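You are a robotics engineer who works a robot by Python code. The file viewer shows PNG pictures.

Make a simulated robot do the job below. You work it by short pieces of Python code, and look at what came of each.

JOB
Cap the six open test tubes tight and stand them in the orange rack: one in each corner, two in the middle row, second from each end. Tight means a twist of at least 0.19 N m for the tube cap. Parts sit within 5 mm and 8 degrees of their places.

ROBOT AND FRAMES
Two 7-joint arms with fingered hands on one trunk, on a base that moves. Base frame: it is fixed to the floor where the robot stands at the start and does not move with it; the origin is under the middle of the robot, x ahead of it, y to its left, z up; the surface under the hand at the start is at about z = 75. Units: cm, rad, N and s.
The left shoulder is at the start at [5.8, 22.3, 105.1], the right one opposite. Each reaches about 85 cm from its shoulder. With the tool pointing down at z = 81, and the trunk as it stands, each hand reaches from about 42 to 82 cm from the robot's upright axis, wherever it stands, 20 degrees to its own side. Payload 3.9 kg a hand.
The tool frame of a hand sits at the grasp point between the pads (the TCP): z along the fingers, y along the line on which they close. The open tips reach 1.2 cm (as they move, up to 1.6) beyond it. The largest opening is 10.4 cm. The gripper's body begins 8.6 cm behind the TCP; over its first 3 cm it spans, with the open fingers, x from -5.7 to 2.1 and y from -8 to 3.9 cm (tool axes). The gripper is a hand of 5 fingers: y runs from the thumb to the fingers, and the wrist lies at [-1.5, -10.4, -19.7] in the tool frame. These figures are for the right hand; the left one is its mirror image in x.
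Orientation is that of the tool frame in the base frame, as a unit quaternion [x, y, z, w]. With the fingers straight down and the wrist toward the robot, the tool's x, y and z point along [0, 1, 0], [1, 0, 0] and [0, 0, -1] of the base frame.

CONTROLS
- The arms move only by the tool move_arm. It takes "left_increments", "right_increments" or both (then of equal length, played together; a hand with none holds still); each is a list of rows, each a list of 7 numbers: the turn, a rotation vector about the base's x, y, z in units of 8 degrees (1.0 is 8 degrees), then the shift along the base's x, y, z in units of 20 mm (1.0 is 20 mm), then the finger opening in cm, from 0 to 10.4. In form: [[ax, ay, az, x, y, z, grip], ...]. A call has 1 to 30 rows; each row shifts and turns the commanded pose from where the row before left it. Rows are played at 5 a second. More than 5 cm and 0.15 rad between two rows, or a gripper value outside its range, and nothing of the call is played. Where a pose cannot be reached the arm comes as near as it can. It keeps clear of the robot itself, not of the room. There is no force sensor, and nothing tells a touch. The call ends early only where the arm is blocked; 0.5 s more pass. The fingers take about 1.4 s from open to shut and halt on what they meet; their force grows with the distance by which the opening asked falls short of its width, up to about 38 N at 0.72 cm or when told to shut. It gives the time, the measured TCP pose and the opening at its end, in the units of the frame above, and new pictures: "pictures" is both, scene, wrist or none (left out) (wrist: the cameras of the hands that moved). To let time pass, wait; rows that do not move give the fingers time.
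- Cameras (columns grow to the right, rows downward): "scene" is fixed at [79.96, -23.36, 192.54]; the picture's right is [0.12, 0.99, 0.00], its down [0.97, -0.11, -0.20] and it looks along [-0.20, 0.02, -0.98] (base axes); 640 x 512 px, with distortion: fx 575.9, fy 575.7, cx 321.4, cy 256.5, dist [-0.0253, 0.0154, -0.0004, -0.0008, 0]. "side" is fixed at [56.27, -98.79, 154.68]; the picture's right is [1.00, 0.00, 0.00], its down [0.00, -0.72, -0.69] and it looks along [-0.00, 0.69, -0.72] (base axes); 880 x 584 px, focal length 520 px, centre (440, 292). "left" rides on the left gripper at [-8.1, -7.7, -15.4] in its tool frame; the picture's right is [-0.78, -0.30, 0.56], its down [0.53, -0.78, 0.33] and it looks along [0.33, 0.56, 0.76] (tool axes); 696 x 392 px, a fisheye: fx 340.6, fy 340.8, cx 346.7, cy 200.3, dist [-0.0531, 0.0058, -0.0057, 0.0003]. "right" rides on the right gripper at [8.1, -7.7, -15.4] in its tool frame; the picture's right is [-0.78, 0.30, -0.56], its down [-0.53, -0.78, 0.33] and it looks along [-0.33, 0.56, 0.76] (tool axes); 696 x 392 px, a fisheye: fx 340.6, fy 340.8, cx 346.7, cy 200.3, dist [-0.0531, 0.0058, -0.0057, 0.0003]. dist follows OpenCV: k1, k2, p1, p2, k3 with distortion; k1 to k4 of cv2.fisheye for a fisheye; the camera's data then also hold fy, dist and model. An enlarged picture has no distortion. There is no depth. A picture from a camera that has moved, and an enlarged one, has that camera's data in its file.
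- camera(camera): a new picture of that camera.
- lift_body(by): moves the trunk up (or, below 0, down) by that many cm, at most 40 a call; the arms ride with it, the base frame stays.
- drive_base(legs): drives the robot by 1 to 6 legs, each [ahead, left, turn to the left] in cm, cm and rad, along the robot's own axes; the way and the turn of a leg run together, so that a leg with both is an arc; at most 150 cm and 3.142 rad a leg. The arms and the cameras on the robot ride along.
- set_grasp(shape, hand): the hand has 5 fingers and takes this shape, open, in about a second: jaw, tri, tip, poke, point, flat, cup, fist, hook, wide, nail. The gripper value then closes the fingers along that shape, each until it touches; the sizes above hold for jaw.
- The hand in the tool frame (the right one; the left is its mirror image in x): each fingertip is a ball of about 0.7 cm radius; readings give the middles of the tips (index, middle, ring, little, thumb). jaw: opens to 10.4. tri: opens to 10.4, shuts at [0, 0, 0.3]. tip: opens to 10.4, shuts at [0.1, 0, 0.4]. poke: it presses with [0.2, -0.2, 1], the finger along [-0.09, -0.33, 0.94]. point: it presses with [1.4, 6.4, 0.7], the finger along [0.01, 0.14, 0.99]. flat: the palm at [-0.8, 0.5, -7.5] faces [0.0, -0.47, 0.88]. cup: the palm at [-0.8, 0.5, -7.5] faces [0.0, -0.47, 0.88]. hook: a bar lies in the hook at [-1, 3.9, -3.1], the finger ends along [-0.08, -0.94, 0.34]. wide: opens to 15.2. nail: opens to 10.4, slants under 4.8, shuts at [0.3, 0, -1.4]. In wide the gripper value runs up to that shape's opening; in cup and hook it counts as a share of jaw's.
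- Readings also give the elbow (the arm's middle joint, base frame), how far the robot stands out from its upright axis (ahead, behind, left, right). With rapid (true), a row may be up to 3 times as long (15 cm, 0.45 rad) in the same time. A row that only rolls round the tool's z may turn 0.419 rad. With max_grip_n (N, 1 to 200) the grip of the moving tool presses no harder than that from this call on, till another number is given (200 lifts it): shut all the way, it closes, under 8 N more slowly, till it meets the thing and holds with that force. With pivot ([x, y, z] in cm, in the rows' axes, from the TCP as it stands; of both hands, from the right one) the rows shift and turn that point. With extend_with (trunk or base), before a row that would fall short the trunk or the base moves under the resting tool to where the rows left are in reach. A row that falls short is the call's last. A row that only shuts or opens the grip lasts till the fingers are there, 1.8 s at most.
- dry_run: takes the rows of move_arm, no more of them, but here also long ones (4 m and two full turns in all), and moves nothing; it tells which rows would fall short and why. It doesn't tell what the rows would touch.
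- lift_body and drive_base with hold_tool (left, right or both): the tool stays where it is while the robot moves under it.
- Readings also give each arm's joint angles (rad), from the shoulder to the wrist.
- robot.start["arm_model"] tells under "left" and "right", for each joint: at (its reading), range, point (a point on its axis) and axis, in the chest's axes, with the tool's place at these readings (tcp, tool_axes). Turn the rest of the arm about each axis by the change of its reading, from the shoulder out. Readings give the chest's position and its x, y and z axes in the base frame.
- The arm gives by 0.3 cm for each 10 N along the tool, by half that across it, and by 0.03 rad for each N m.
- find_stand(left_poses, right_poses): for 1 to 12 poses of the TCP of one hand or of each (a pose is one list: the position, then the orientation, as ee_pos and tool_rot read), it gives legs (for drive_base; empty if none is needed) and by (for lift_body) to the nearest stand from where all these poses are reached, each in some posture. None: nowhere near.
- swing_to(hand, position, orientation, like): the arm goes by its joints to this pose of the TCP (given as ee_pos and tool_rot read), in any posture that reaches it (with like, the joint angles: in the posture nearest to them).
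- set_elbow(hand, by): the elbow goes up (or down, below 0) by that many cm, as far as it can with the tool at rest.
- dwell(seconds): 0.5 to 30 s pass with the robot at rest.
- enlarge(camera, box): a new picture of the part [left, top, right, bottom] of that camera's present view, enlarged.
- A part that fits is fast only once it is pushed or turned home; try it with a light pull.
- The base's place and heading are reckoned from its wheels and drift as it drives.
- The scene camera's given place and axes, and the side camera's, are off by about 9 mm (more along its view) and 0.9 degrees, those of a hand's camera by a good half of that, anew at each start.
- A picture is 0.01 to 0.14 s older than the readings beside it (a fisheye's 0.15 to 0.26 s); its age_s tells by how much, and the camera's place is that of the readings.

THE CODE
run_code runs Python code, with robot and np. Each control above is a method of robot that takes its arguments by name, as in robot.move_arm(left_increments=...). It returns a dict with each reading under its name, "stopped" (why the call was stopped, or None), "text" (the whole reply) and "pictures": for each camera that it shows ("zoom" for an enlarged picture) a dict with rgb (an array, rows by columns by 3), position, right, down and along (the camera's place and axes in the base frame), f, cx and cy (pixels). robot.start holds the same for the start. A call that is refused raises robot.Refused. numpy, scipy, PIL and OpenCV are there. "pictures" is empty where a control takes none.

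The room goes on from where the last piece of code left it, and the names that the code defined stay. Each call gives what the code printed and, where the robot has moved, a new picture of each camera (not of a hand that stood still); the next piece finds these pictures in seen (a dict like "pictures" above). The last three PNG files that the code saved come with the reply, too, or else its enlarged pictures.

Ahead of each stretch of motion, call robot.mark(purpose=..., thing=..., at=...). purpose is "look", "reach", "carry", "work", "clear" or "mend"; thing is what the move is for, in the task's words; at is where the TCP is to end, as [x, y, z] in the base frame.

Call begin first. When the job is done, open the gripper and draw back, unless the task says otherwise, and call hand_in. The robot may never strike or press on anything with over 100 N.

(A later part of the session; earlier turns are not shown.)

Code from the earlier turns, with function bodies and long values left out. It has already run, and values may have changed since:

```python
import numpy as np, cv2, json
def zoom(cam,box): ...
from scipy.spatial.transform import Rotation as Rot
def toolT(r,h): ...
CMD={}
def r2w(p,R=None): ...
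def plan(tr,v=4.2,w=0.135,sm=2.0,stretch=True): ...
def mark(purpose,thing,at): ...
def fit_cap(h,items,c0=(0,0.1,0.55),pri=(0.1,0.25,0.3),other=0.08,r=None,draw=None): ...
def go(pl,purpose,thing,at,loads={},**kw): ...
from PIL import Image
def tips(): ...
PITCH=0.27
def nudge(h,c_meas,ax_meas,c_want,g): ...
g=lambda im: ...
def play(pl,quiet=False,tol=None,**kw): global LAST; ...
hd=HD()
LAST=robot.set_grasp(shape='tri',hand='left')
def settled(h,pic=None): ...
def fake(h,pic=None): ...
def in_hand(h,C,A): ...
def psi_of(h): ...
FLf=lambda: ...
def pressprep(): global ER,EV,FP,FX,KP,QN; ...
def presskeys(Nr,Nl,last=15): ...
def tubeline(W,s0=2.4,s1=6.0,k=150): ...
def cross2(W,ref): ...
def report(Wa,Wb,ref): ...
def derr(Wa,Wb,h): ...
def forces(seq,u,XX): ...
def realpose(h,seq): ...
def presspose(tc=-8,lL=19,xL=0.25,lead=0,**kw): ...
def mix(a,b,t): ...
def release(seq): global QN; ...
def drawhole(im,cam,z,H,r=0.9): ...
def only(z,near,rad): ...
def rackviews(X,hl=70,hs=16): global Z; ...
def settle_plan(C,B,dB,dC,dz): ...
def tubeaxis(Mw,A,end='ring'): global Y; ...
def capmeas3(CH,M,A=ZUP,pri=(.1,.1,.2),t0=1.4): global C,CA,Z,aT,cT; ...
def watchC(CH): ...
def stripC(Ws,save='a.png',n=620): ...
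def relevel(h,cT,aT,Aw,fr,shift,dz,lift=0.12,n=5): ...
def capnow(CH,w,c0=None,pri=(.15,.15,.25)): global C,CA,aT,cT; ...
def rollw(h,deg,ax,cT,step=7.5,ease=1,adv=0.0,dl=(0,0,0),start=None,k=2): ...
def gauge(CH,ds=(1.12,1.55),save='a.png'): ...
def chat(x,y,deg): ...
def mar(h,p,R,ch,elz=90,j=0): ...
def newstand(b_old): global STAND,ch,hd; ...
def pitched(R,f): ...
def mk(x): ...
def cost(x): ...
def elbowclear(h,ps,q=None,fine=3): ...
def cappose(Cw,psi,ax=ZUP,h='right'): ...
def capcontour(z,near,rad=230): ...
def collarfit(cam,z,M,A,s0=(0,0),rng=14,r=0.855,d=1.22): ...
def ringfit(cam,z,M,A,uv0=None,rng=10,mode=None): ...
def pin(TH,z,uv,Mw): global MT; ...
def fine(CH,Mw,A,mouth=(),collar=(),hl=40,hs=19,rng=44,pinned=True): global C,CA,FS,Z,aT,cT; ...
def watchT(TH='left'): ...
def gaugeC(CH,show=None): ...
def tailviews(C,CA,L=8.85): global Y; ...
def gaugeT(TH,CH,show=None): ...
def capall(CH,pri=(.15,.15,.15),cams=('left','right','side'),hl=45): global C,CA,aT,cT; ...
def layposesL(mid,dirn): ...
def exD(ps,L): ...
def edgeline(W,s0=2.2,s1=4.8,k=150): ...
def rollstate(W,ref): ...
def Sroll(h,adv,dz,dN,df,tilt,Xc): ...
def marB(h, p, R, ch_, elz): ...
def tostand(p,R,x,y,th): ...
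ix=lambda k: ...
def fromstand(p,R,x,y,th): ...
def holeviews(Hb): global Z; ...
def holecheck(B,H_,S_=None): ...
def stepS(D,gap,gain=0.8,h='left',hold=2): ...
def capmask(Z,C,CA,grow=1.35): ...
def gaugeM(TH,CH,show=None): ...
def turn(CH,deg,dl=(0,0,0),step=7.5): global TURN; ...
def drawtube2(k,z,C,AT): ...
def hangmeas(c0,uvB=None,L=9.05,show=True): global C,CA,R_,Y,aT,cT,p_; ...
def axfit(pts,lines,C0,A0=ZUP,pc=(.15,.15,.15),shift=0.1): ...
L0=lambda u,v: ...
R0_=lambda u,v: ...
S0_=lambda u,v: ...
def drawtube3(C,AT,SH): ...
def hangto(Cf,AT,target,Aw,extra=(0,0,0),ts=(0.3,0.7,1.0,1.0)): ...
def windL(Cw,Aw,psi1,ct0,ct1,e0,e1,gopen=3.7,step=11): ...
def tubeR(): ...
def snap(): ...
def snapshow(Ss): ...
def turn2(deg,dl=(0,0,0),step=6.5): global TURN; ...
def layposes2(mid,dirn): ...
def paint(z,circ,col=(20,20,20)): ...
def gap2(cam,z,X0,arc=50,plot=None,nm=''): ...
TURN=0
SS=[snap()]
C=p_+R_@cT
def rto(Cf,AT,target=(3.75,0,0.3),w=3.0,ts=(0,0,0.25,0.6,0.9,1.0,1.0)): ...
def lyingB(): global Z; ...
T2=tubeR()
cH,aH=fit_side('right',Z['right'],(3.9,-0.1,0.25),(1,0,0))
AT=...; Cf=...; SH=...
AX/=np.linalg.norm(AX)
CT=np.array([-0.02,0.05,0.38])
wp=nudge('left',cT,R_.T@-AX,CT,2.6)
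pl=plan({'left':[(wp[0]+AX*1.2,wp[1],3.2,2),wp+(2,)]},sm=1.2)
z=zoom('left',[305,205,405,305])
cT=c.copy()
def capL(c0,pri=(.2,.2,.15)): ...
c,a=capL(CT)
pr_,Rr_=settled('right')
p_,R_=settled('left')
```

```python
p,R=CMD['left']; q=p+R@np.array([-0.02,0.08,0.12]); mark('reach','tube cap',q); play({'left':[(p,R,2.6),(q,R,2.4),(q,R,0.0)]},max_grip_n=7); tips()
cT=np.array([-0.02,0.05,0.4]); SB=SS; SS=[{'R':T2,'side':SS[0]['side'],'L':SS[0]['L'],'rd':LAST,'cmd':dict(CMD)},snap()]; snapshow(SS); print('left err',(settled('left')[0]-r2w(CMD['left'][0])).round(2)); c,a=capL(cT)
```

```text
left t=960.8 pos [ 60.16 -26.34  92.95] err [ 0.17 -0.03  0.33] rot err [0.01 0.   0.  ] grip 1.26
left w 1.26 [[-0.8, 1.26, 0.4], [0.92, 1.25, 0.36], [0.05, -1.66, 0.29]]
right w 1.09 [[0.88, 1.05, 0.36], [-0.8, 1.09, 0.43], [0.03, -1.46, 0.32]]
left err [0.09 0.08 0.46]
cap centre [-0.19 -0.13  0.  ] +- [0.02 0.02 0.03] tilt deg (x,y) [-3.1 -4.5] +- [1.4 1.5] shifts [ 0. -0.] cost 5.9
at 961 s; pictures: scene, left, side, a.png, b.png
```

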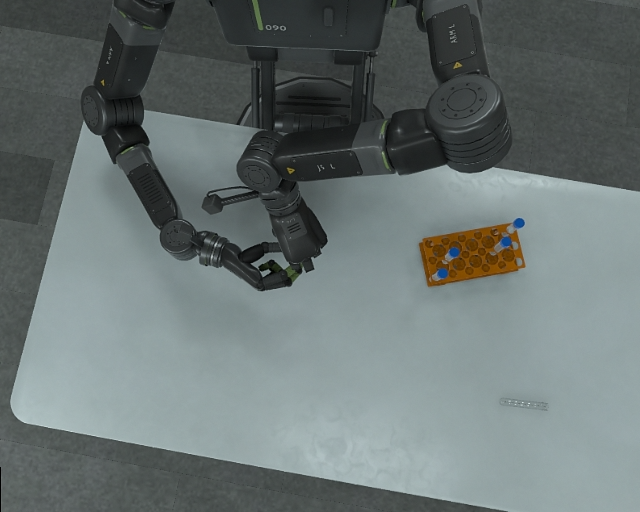

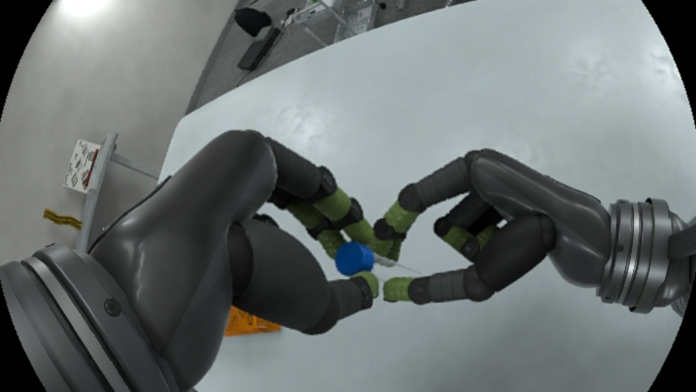

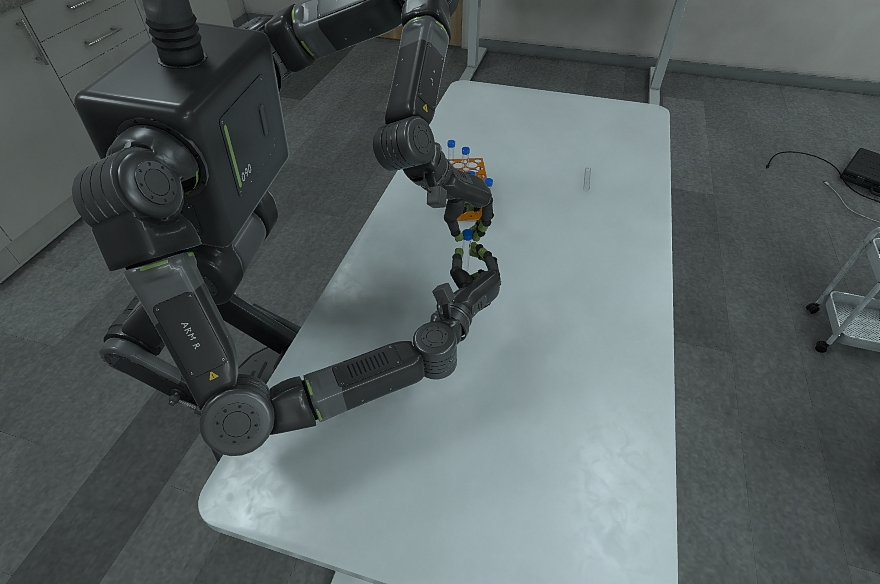

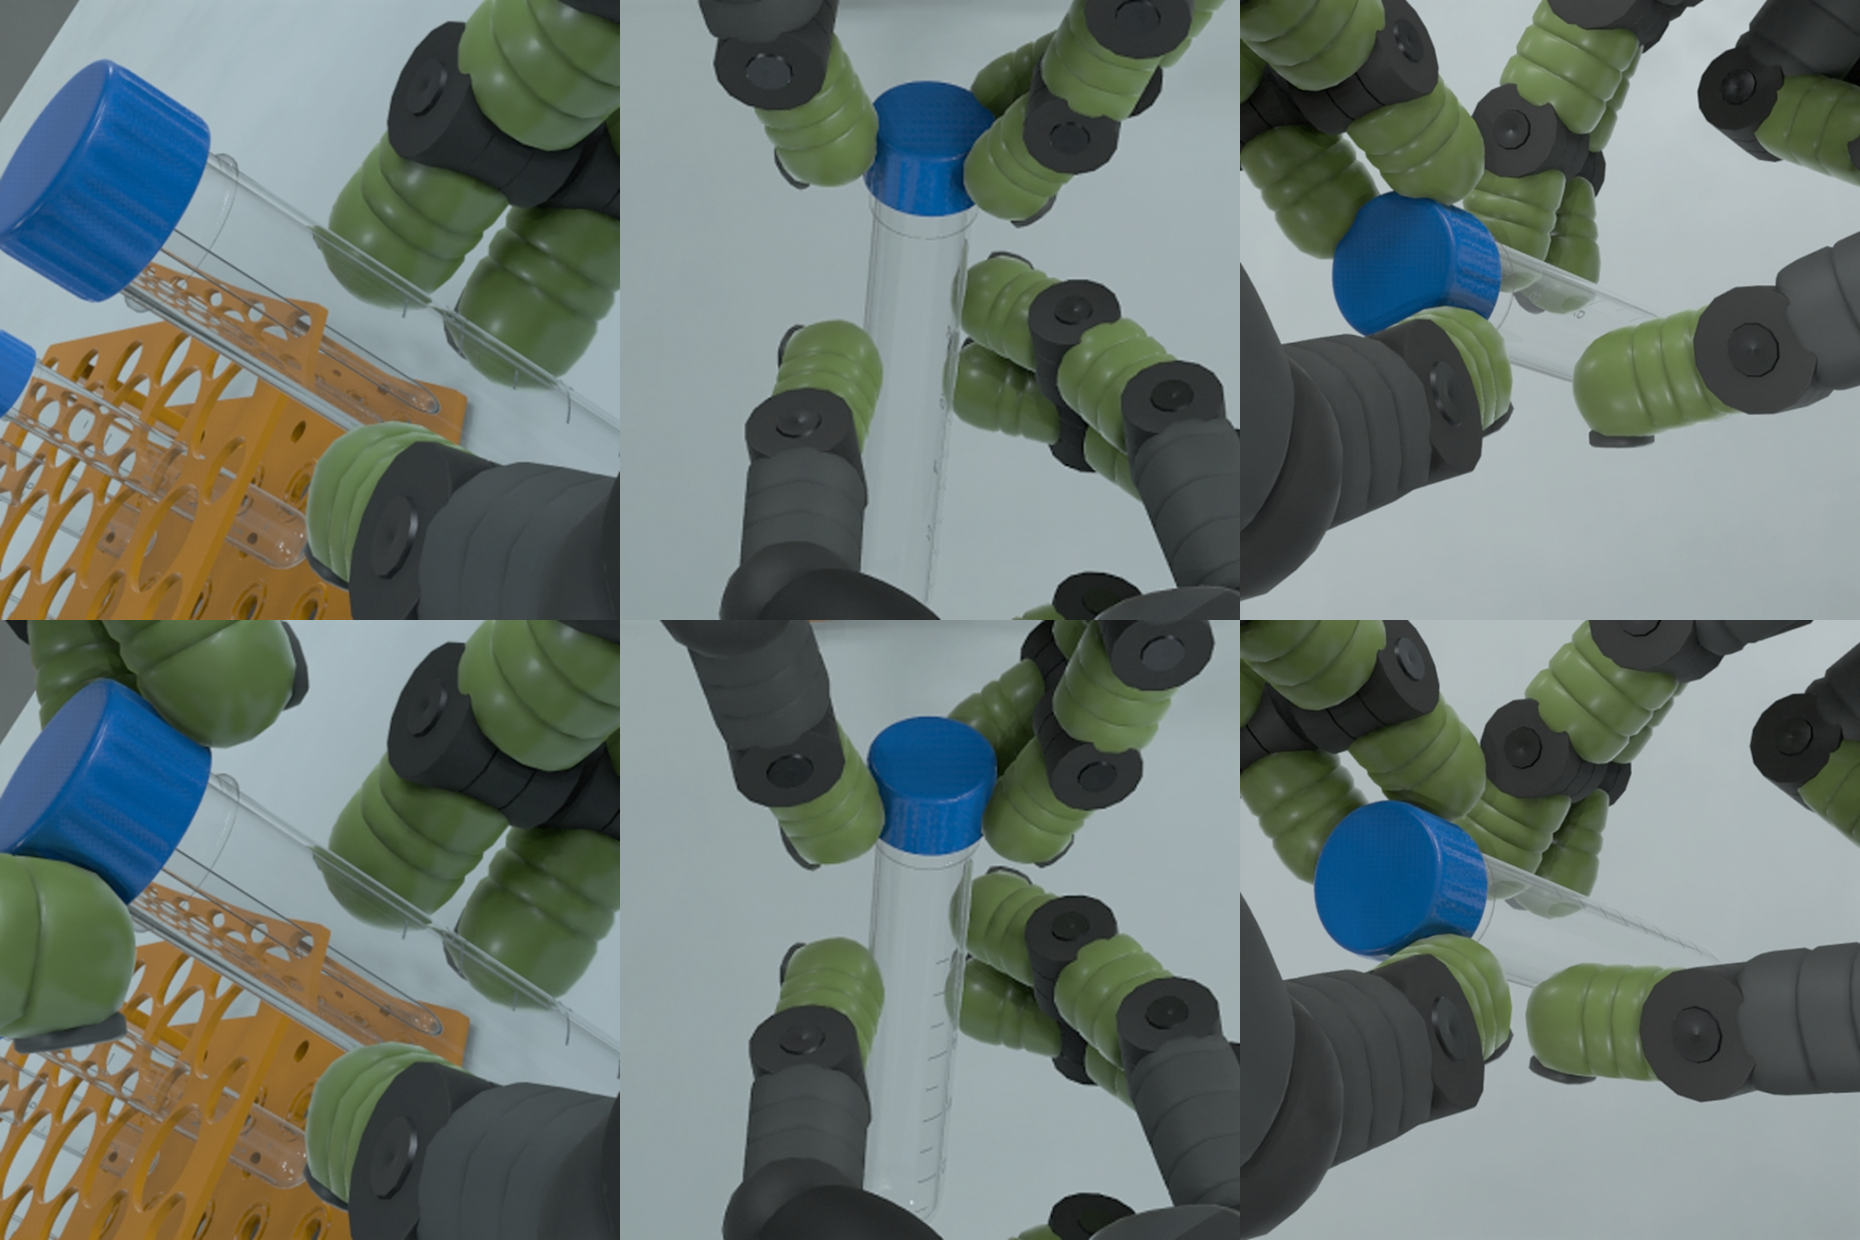

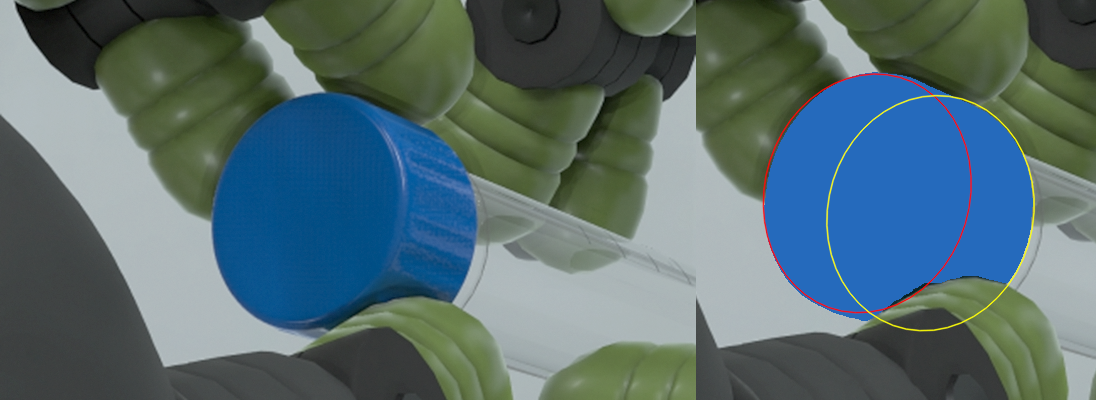

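```python
for s in SB+SS[1:]:
    p,R=r2w(*toolT(s['rd'],'left')); pc,Rc=r2w(*s['cmd']['left']); y=R[:,1]; ps=np.degrees(np.arctan2(y[1],y[0]))-hd
    pr,Rr=r2w(*toolT(s['rd'],'right'))
    print('psi %.0f'%ps,'err',(p-pc).round(2),'rot',np.degrees(Rot.from_matrix(R@Rc.T).as_rotvec()).round(2),'cap',(p+R@[0.01,0.04,0.75]).round(2),'right',pr.round(2),np.round(s['rd']['left_joint angles'],2))
```

```text
psi 10 err [0.12 0.16 0.26] rot [ 0.32 -0.14  0.06] cap [ 60.44 -26.07  92.82] right [ 60.62 -26.69  88.94] [ 2.03  0.26 -1.98  1.99  1.18 -1.35  1.99]
psi -20 err [0.04 0.03 0.18] rot [ 0.08 -0.1   0.27] cap [ 60.35 -26.22  92.72] right [ 60.62 -26.68  88.94] [ 2.02  0.43 -2.02  2.04  1.07 -0.99  1.51]
psi -55 err [0.01 0.01 0.18] rot [ 0.16 -0.07  0.1 ] cap [ 60.28 -26.29  92.71] right [ 60.63 -26.66  88.94] [ 2.03  0.54 -2.06  1.94  1.5  -0.58  0.53]
psi -90 err [ 0.05 -0.04  0.1 ] rot [-0.06  0.1   0.03] cap [ 60.26 -26.37  92.68] right [ 60.63 -26.64  88.94] [ 1.78  0.55 -1.78  1.68  2.08 -0.86 -0.63]
psi -135 err [0.08 0.06 0.19] rot [-0.14  0.05  0.21] cap [ 60.24 -26.27  92.77] right [ 60.62 -26.66  88.92] [ 1.66  0.33 -1.63  1.28  2.29 -1.44 -1.46]
psi 187 err [0.01 0.07 0.21] rot [0.2  0.16 0.17] cap [ 60.12 -26.26  92.76] right [ 60.62 -26.73  88.89] [ 1.65  0.1  -1.62  1.    2.22 -1.87 -2.02]
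psi 27 err [ 0.17 -0.03  0.33] rot [0.33 0.21 0.09] cap [ 60.43 -26.38  92.2 ] right [ 60.36 -26.63  88.84] [ 2.04  0.1  -2.01  1.85  1.34 -1.5   2.19]
at 961 s; pictures: none, as the robot has not moved
```

```python
REF=SS[1]
def refshow(s):
    ims=[]
    for k,sl in(('R',np.s_[:,:]),('side',np.s_[:,148:732])):
        a=cv2.resize(g(REF[k]['rgb'][sl]),(900,900),interpolation=cv2.INTER_CUBIC); b=cv2.resize(g(s[k]['rgb'][sl]),(900,900),interpolation=cv2.INTER_CUBIC)
        e=cv2.Canny(cv2.GaussianBlur(a,(0,0),1.5),12,28)>0; yy,xx=np.mgrid[:900,:900]; e&=((xx+yy)//4)%3==0; b[e]=(255,0,0); ims.append(b)
    Image.fromarray(np.hstack(ims)).save('a.png')
def turn3(deg,dl=(0,0,0),step=6.5):
    global TURN
    pl={'left':rollw('left',deg,AX,cT,adv=PITCH*deg/360,dl=dl,step=step,k=1)}; go(pl,'work','tube cap',pl['left'][-1][0]); tips(); TURN+=deg
    SS.append(snap()); refshow(SS[-1]); p_,R_=settled('left'); print('turned',TURN,'psi',psi_of('left'),'left err',(p_-r2w(CMD['left'][0])).round(2),'cap',(p_+R_@cT).round(2))
cT=np.array([-0.01,0.04,0.35]); TURN=0; p_,R_=settled('left'); print((p_+R_@cT).round(2)); turn3(35,dl=(0.0,0.0,0.15))
```

```text
[ 60.36 -26.31  92.73]
rows 7 | every row is in reach
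left t=962.7 pos [ 60.05 -26.31  93.05] err [ 0.05 -0.03  0.31] rot err [ 0. -0.  0.] grip 1.29
left w 1.29 [[-0.97, 1.23, 0.43], [0.92, 1.25, 0.36], [0.05, -1.66, 0.29]]
right w 1.02 [[0.88, 1.05, 0.36], [-0.9, 1.15, 0.37], [0.03, -1.46, 0.32]]
turned 35 psi -7.9711465578884315 left err [0.08 0.04 0.42] cap [ 60.35 -26.34  92.81]
at 963 s; pictures: scene, left, side, a.png
```

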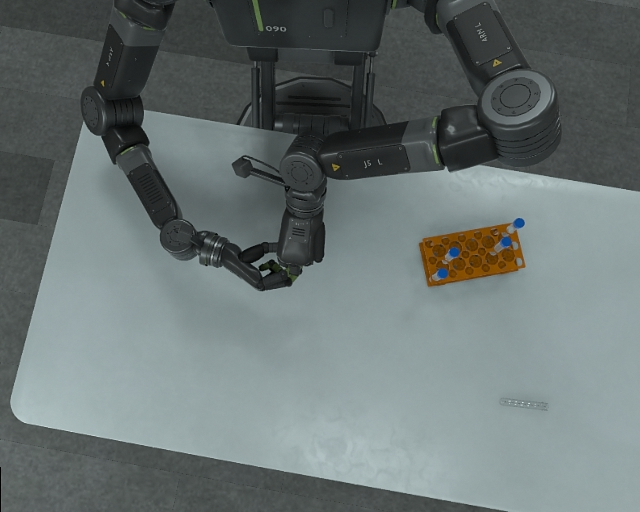

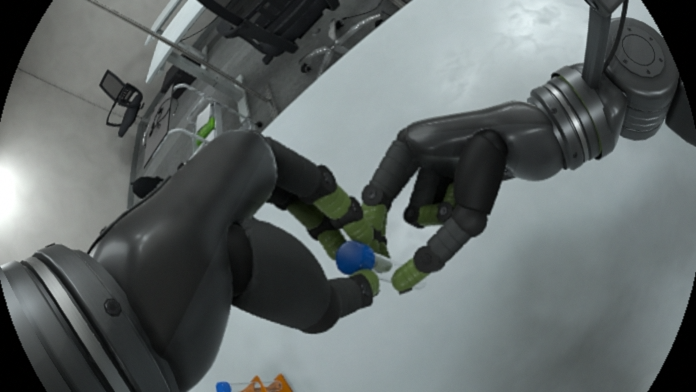

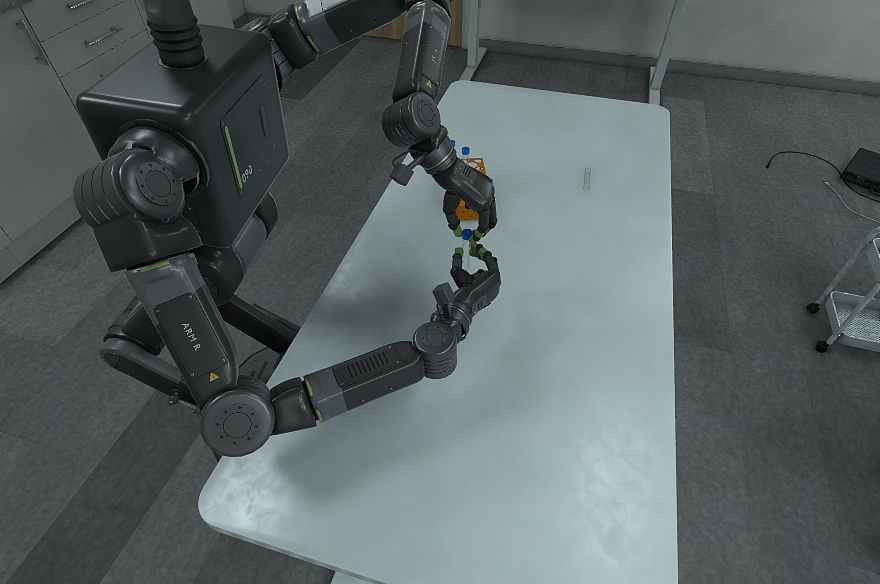

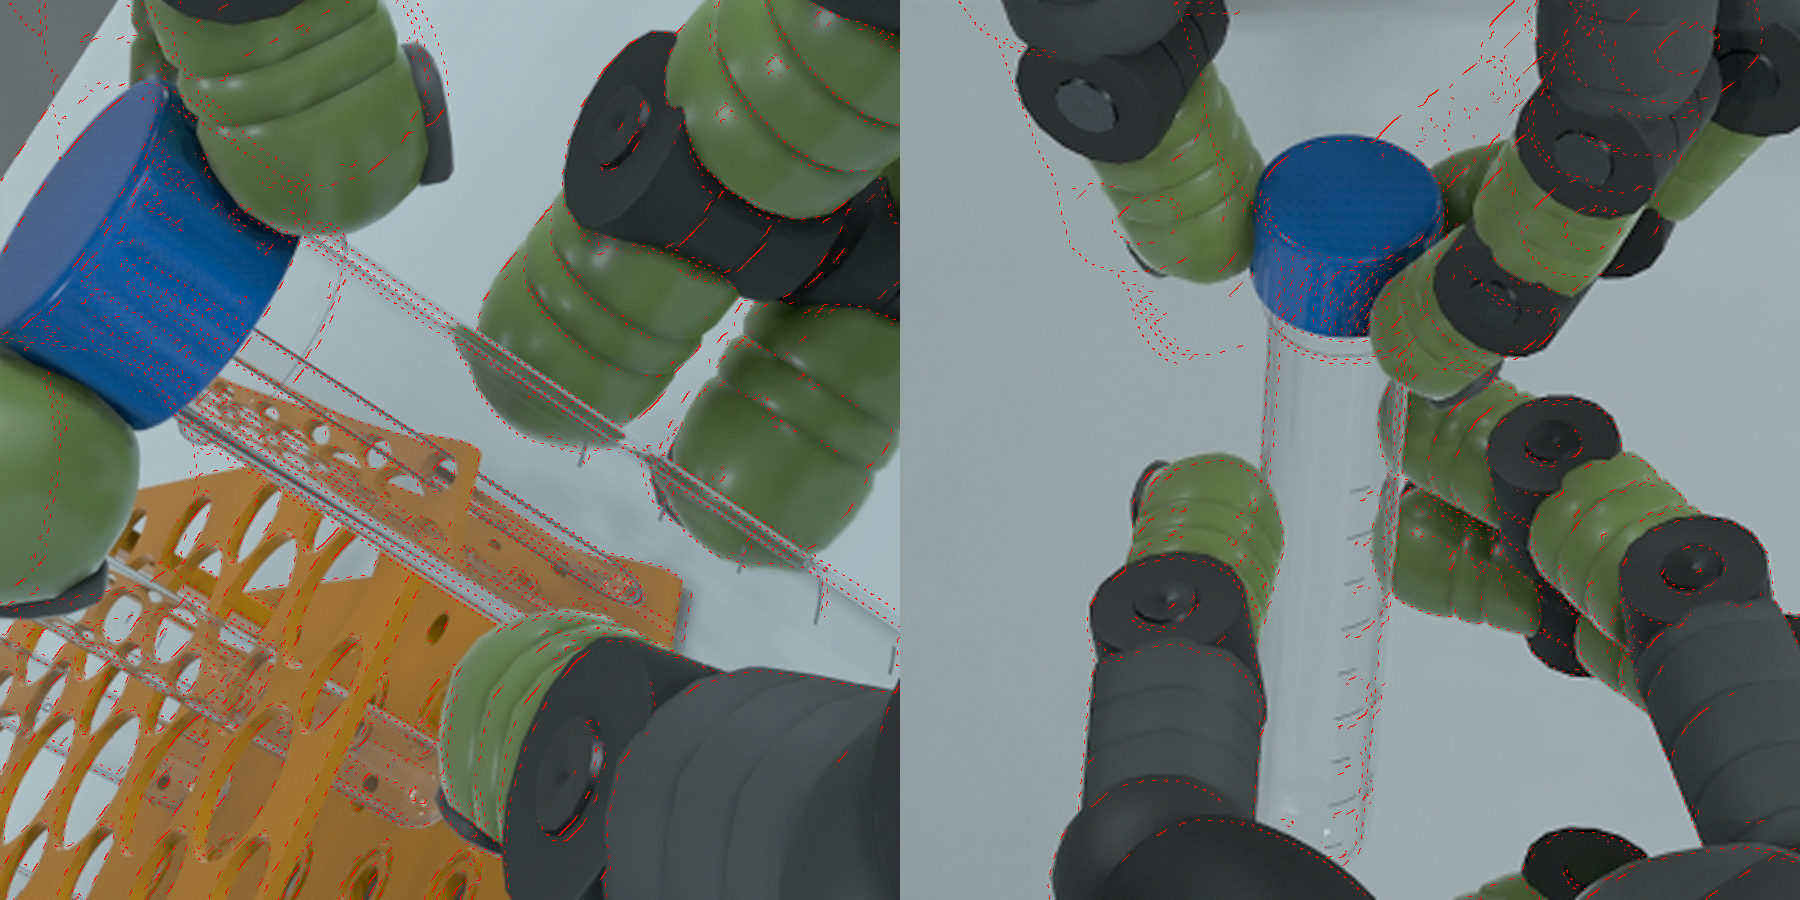

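```python
turn3(45,dl=(0.03,0.0,0.03)); sh=[]
try: gaugeT('right','left',sh)
except Exception as e: print(e)
```

```text
rows 8 | every row is in reach
left t=964.9 pos [ 60.29 -26.45  93.07] err [ 0.24 -0.19  0.33] rot err [-0.   -0.01  0.  ] grip 1.25
left w 1.25 [[-0.97, 1.23, 0.43], [0.91, 1.07, 0.38], [0.05, -1.66, 0.29]]
right w 0.98 [[0.83, 1.18, 0.41], [-0.9, 1.15, 0.37], [0.09, -1.45, 0.33]]
turned 80 psi -52.97428727063364 left err [0.27 0.09 0.29] cap [ 60.57 -26.3   92.68]
cannot unpack non-iterable NoneType object
at 965 s; pictures: scene, left, side, a.png
```

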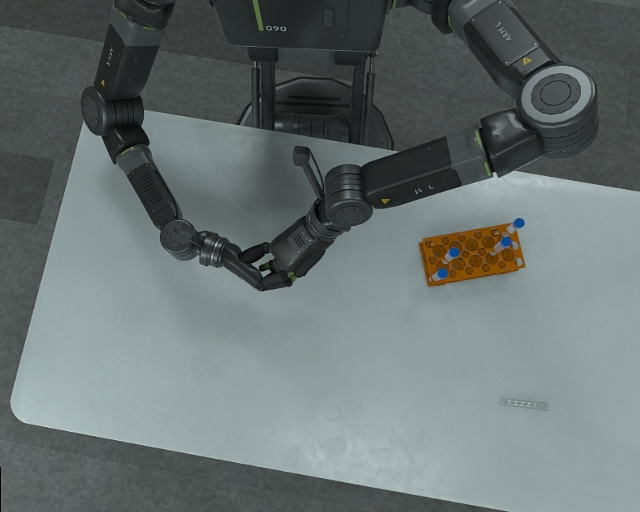

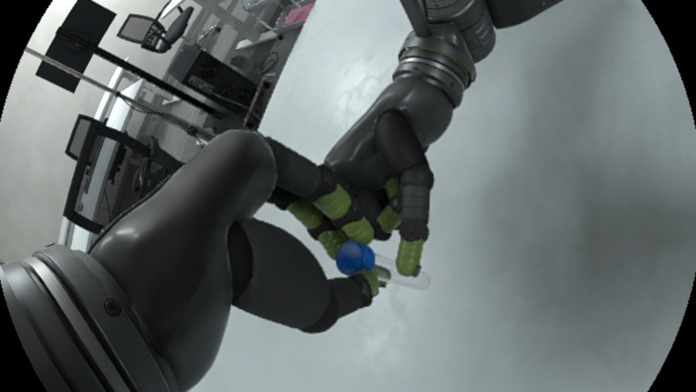

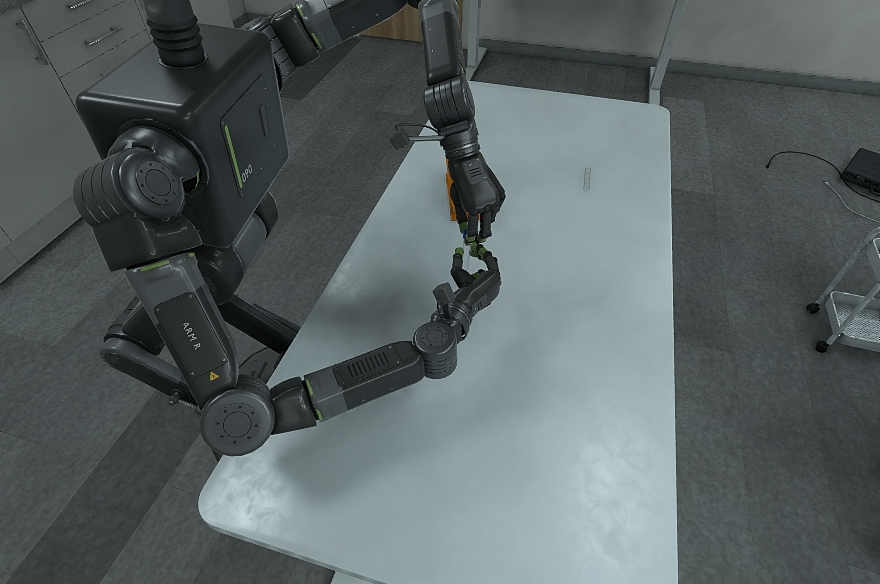

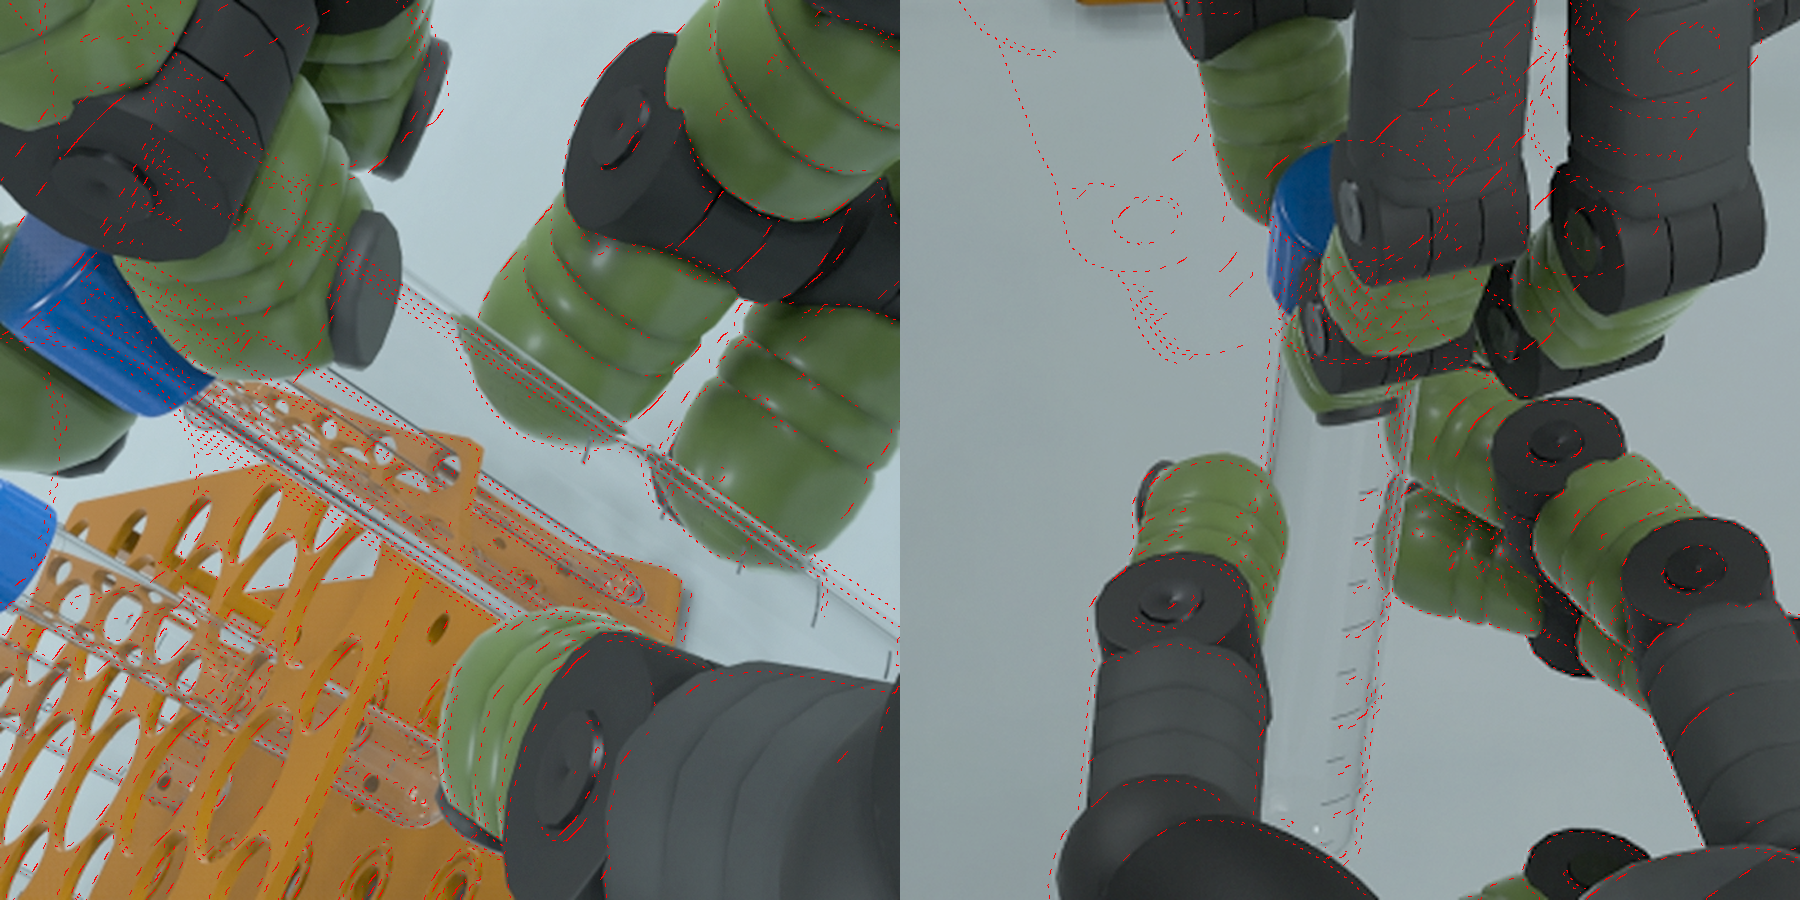

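```python
turn3(40,dl=(-0.14,-0.02,0.04))
```

```text
rows 8 | every row is in reach
left t=967.0 pos [ 60.   -26.26  92.97] err [0.06 0.02 0.22] rot err [-0.  0. -0.] grip 1.25
left w 1.25 [[-0.97, 1.23, 0.43], [0.91, 1.07, 0.38], [0.05, -1.66, 0.29]]
right w 1.05 [[0.83, 1.18, 0.41], [-0.96, 1.21, 0.46], [-0.02, -1.38, 0.37]]
turned 120 psi -93.02501590246544 left err [0.03 0.22 0.31] cap [ 60.19 -26.18  92.71]
at 967 s; pictures: scene, left, side, a.png
```

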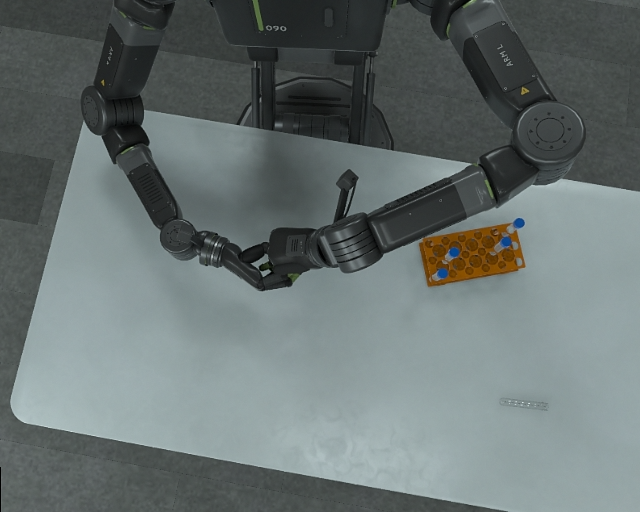

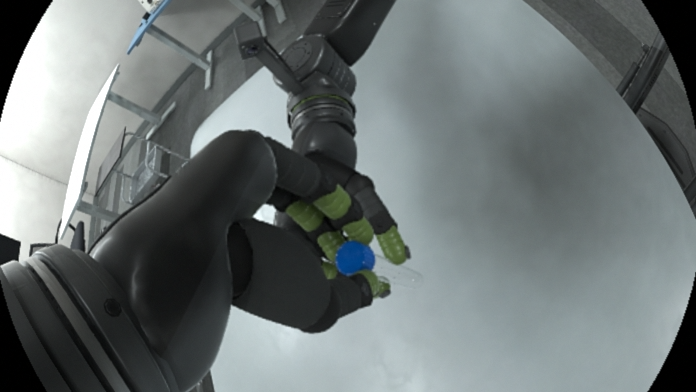

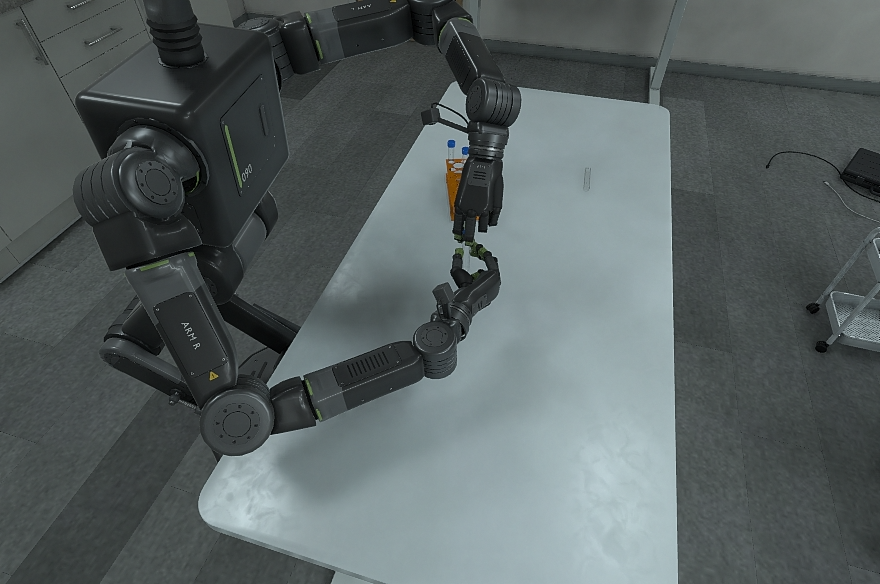

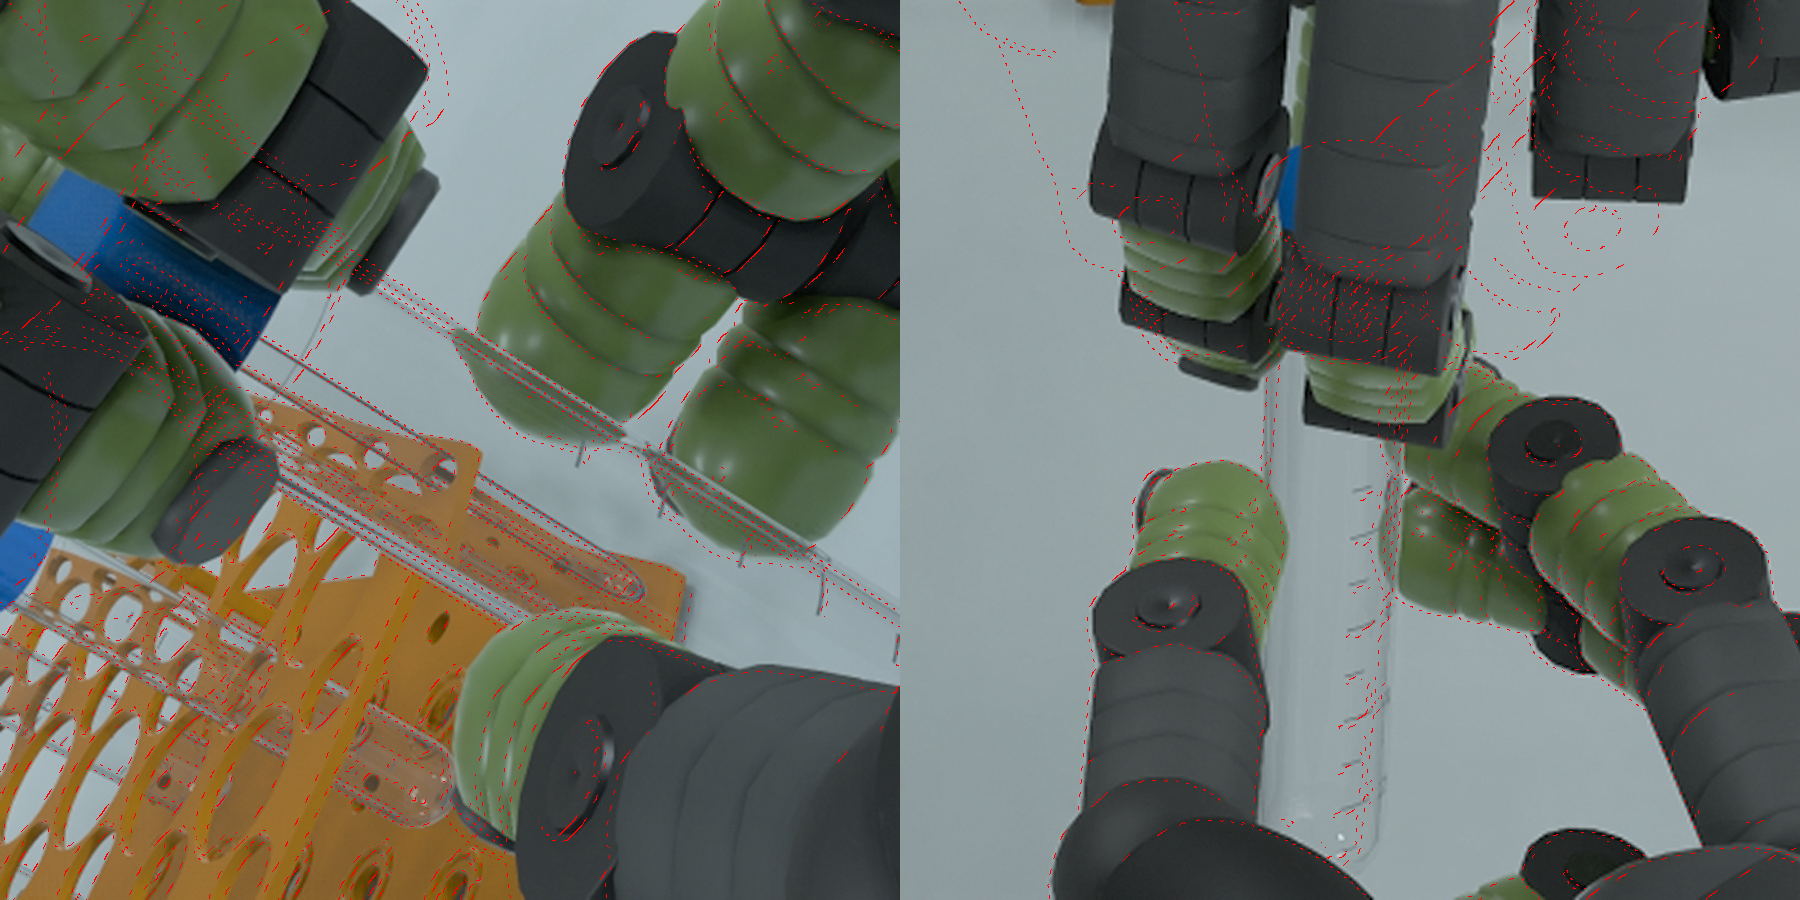

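```python
turn3(43,dl=(0.08,-0.14,-0.03)); sh=[]
try: gaugeT('right','left',sh)
except Exception as e: print(e)
```

```text
rows 8 | every row is in reach
left t=969.1 pos [ 60.13 -26.5   92.94] err [ 0.09 -0.05  0.25] rot err [-0.  0. -0.] grip 1.25
left w 1.25 [[-0.97, 1.23, 0.43], [0.91, 1.07, 0.38], [0.05, -1.66, 0.29]]
right w 1.05 [[0.93, 1.14, 0.43], [-0.96, 1.21, 0.46], [-0.02, -1.38, 0.37]]
turned 163 psi -136.042696574074 left err [ 0.19 -0.05  0.34] cap [ 60.43 -26.59  92.67]
cannot unpack non-iterable NoneType object
at 969 s; pictures: scene, left, side, a.png
```

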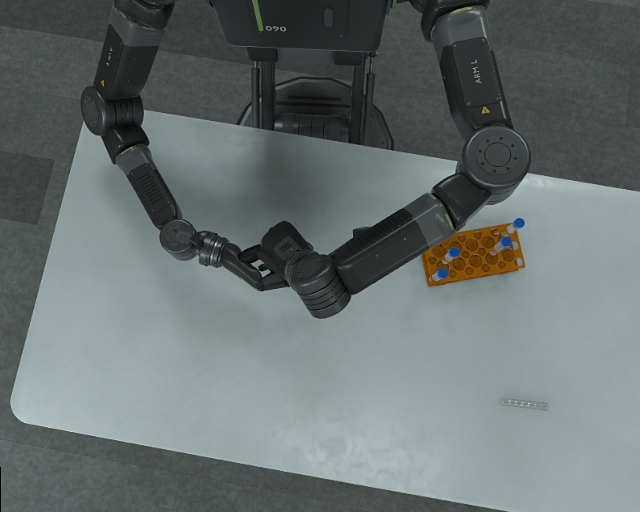

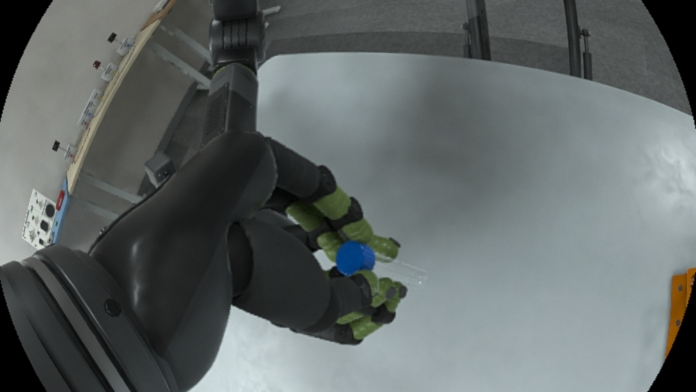

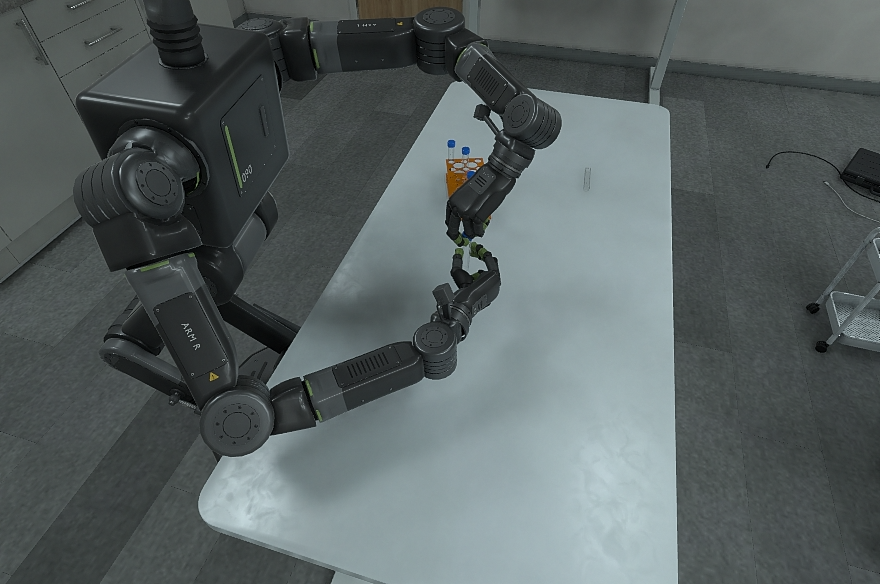

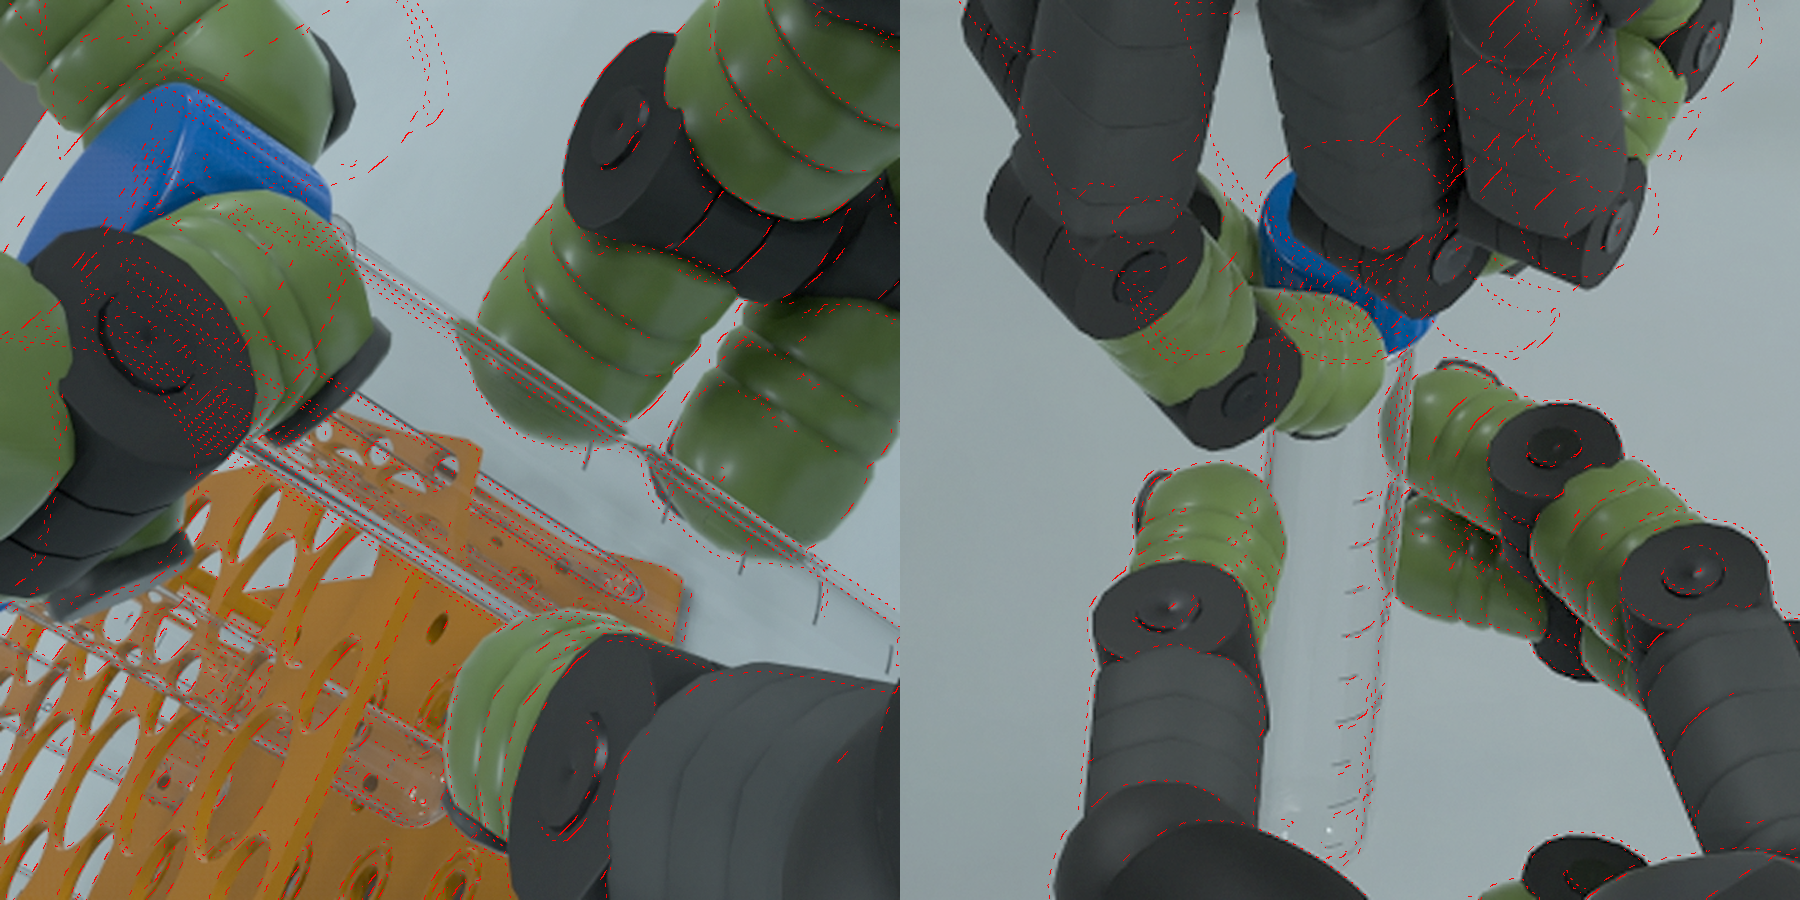

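```python
turn3(16,dl=(-0.05,0.14,0.03),step=4); sh=[]
try: gaugeT('right','left',sh)
except Exception as e: print(e)
```

```text
rows 5 | every row is in reach
left t=970.5 pos [ 60.08 -26.47  92.87] err [ 0.09 -0.15  0.17] rot err [-0.  0.  0.] grip 1.25
left w 1.25 [[-0.97, 1.23, 0.43], [0.91, 1.07, 0.38], [0.05, -1.66, 0.29]]
right w 1.04 [[0.87, 1.23, 0.39], [-0.96, 1.21, 0.46], [-0.02, -1.38, 0.37]]
turned 179 psi -152.03054205709748 left err [ 0.05 -0.02  0.45] cap [ 60.24 -26.42  92.8 ]
cannot unpack non-iterable NoneType object
at 970 s; pictures: scene, left, side, a.png
```

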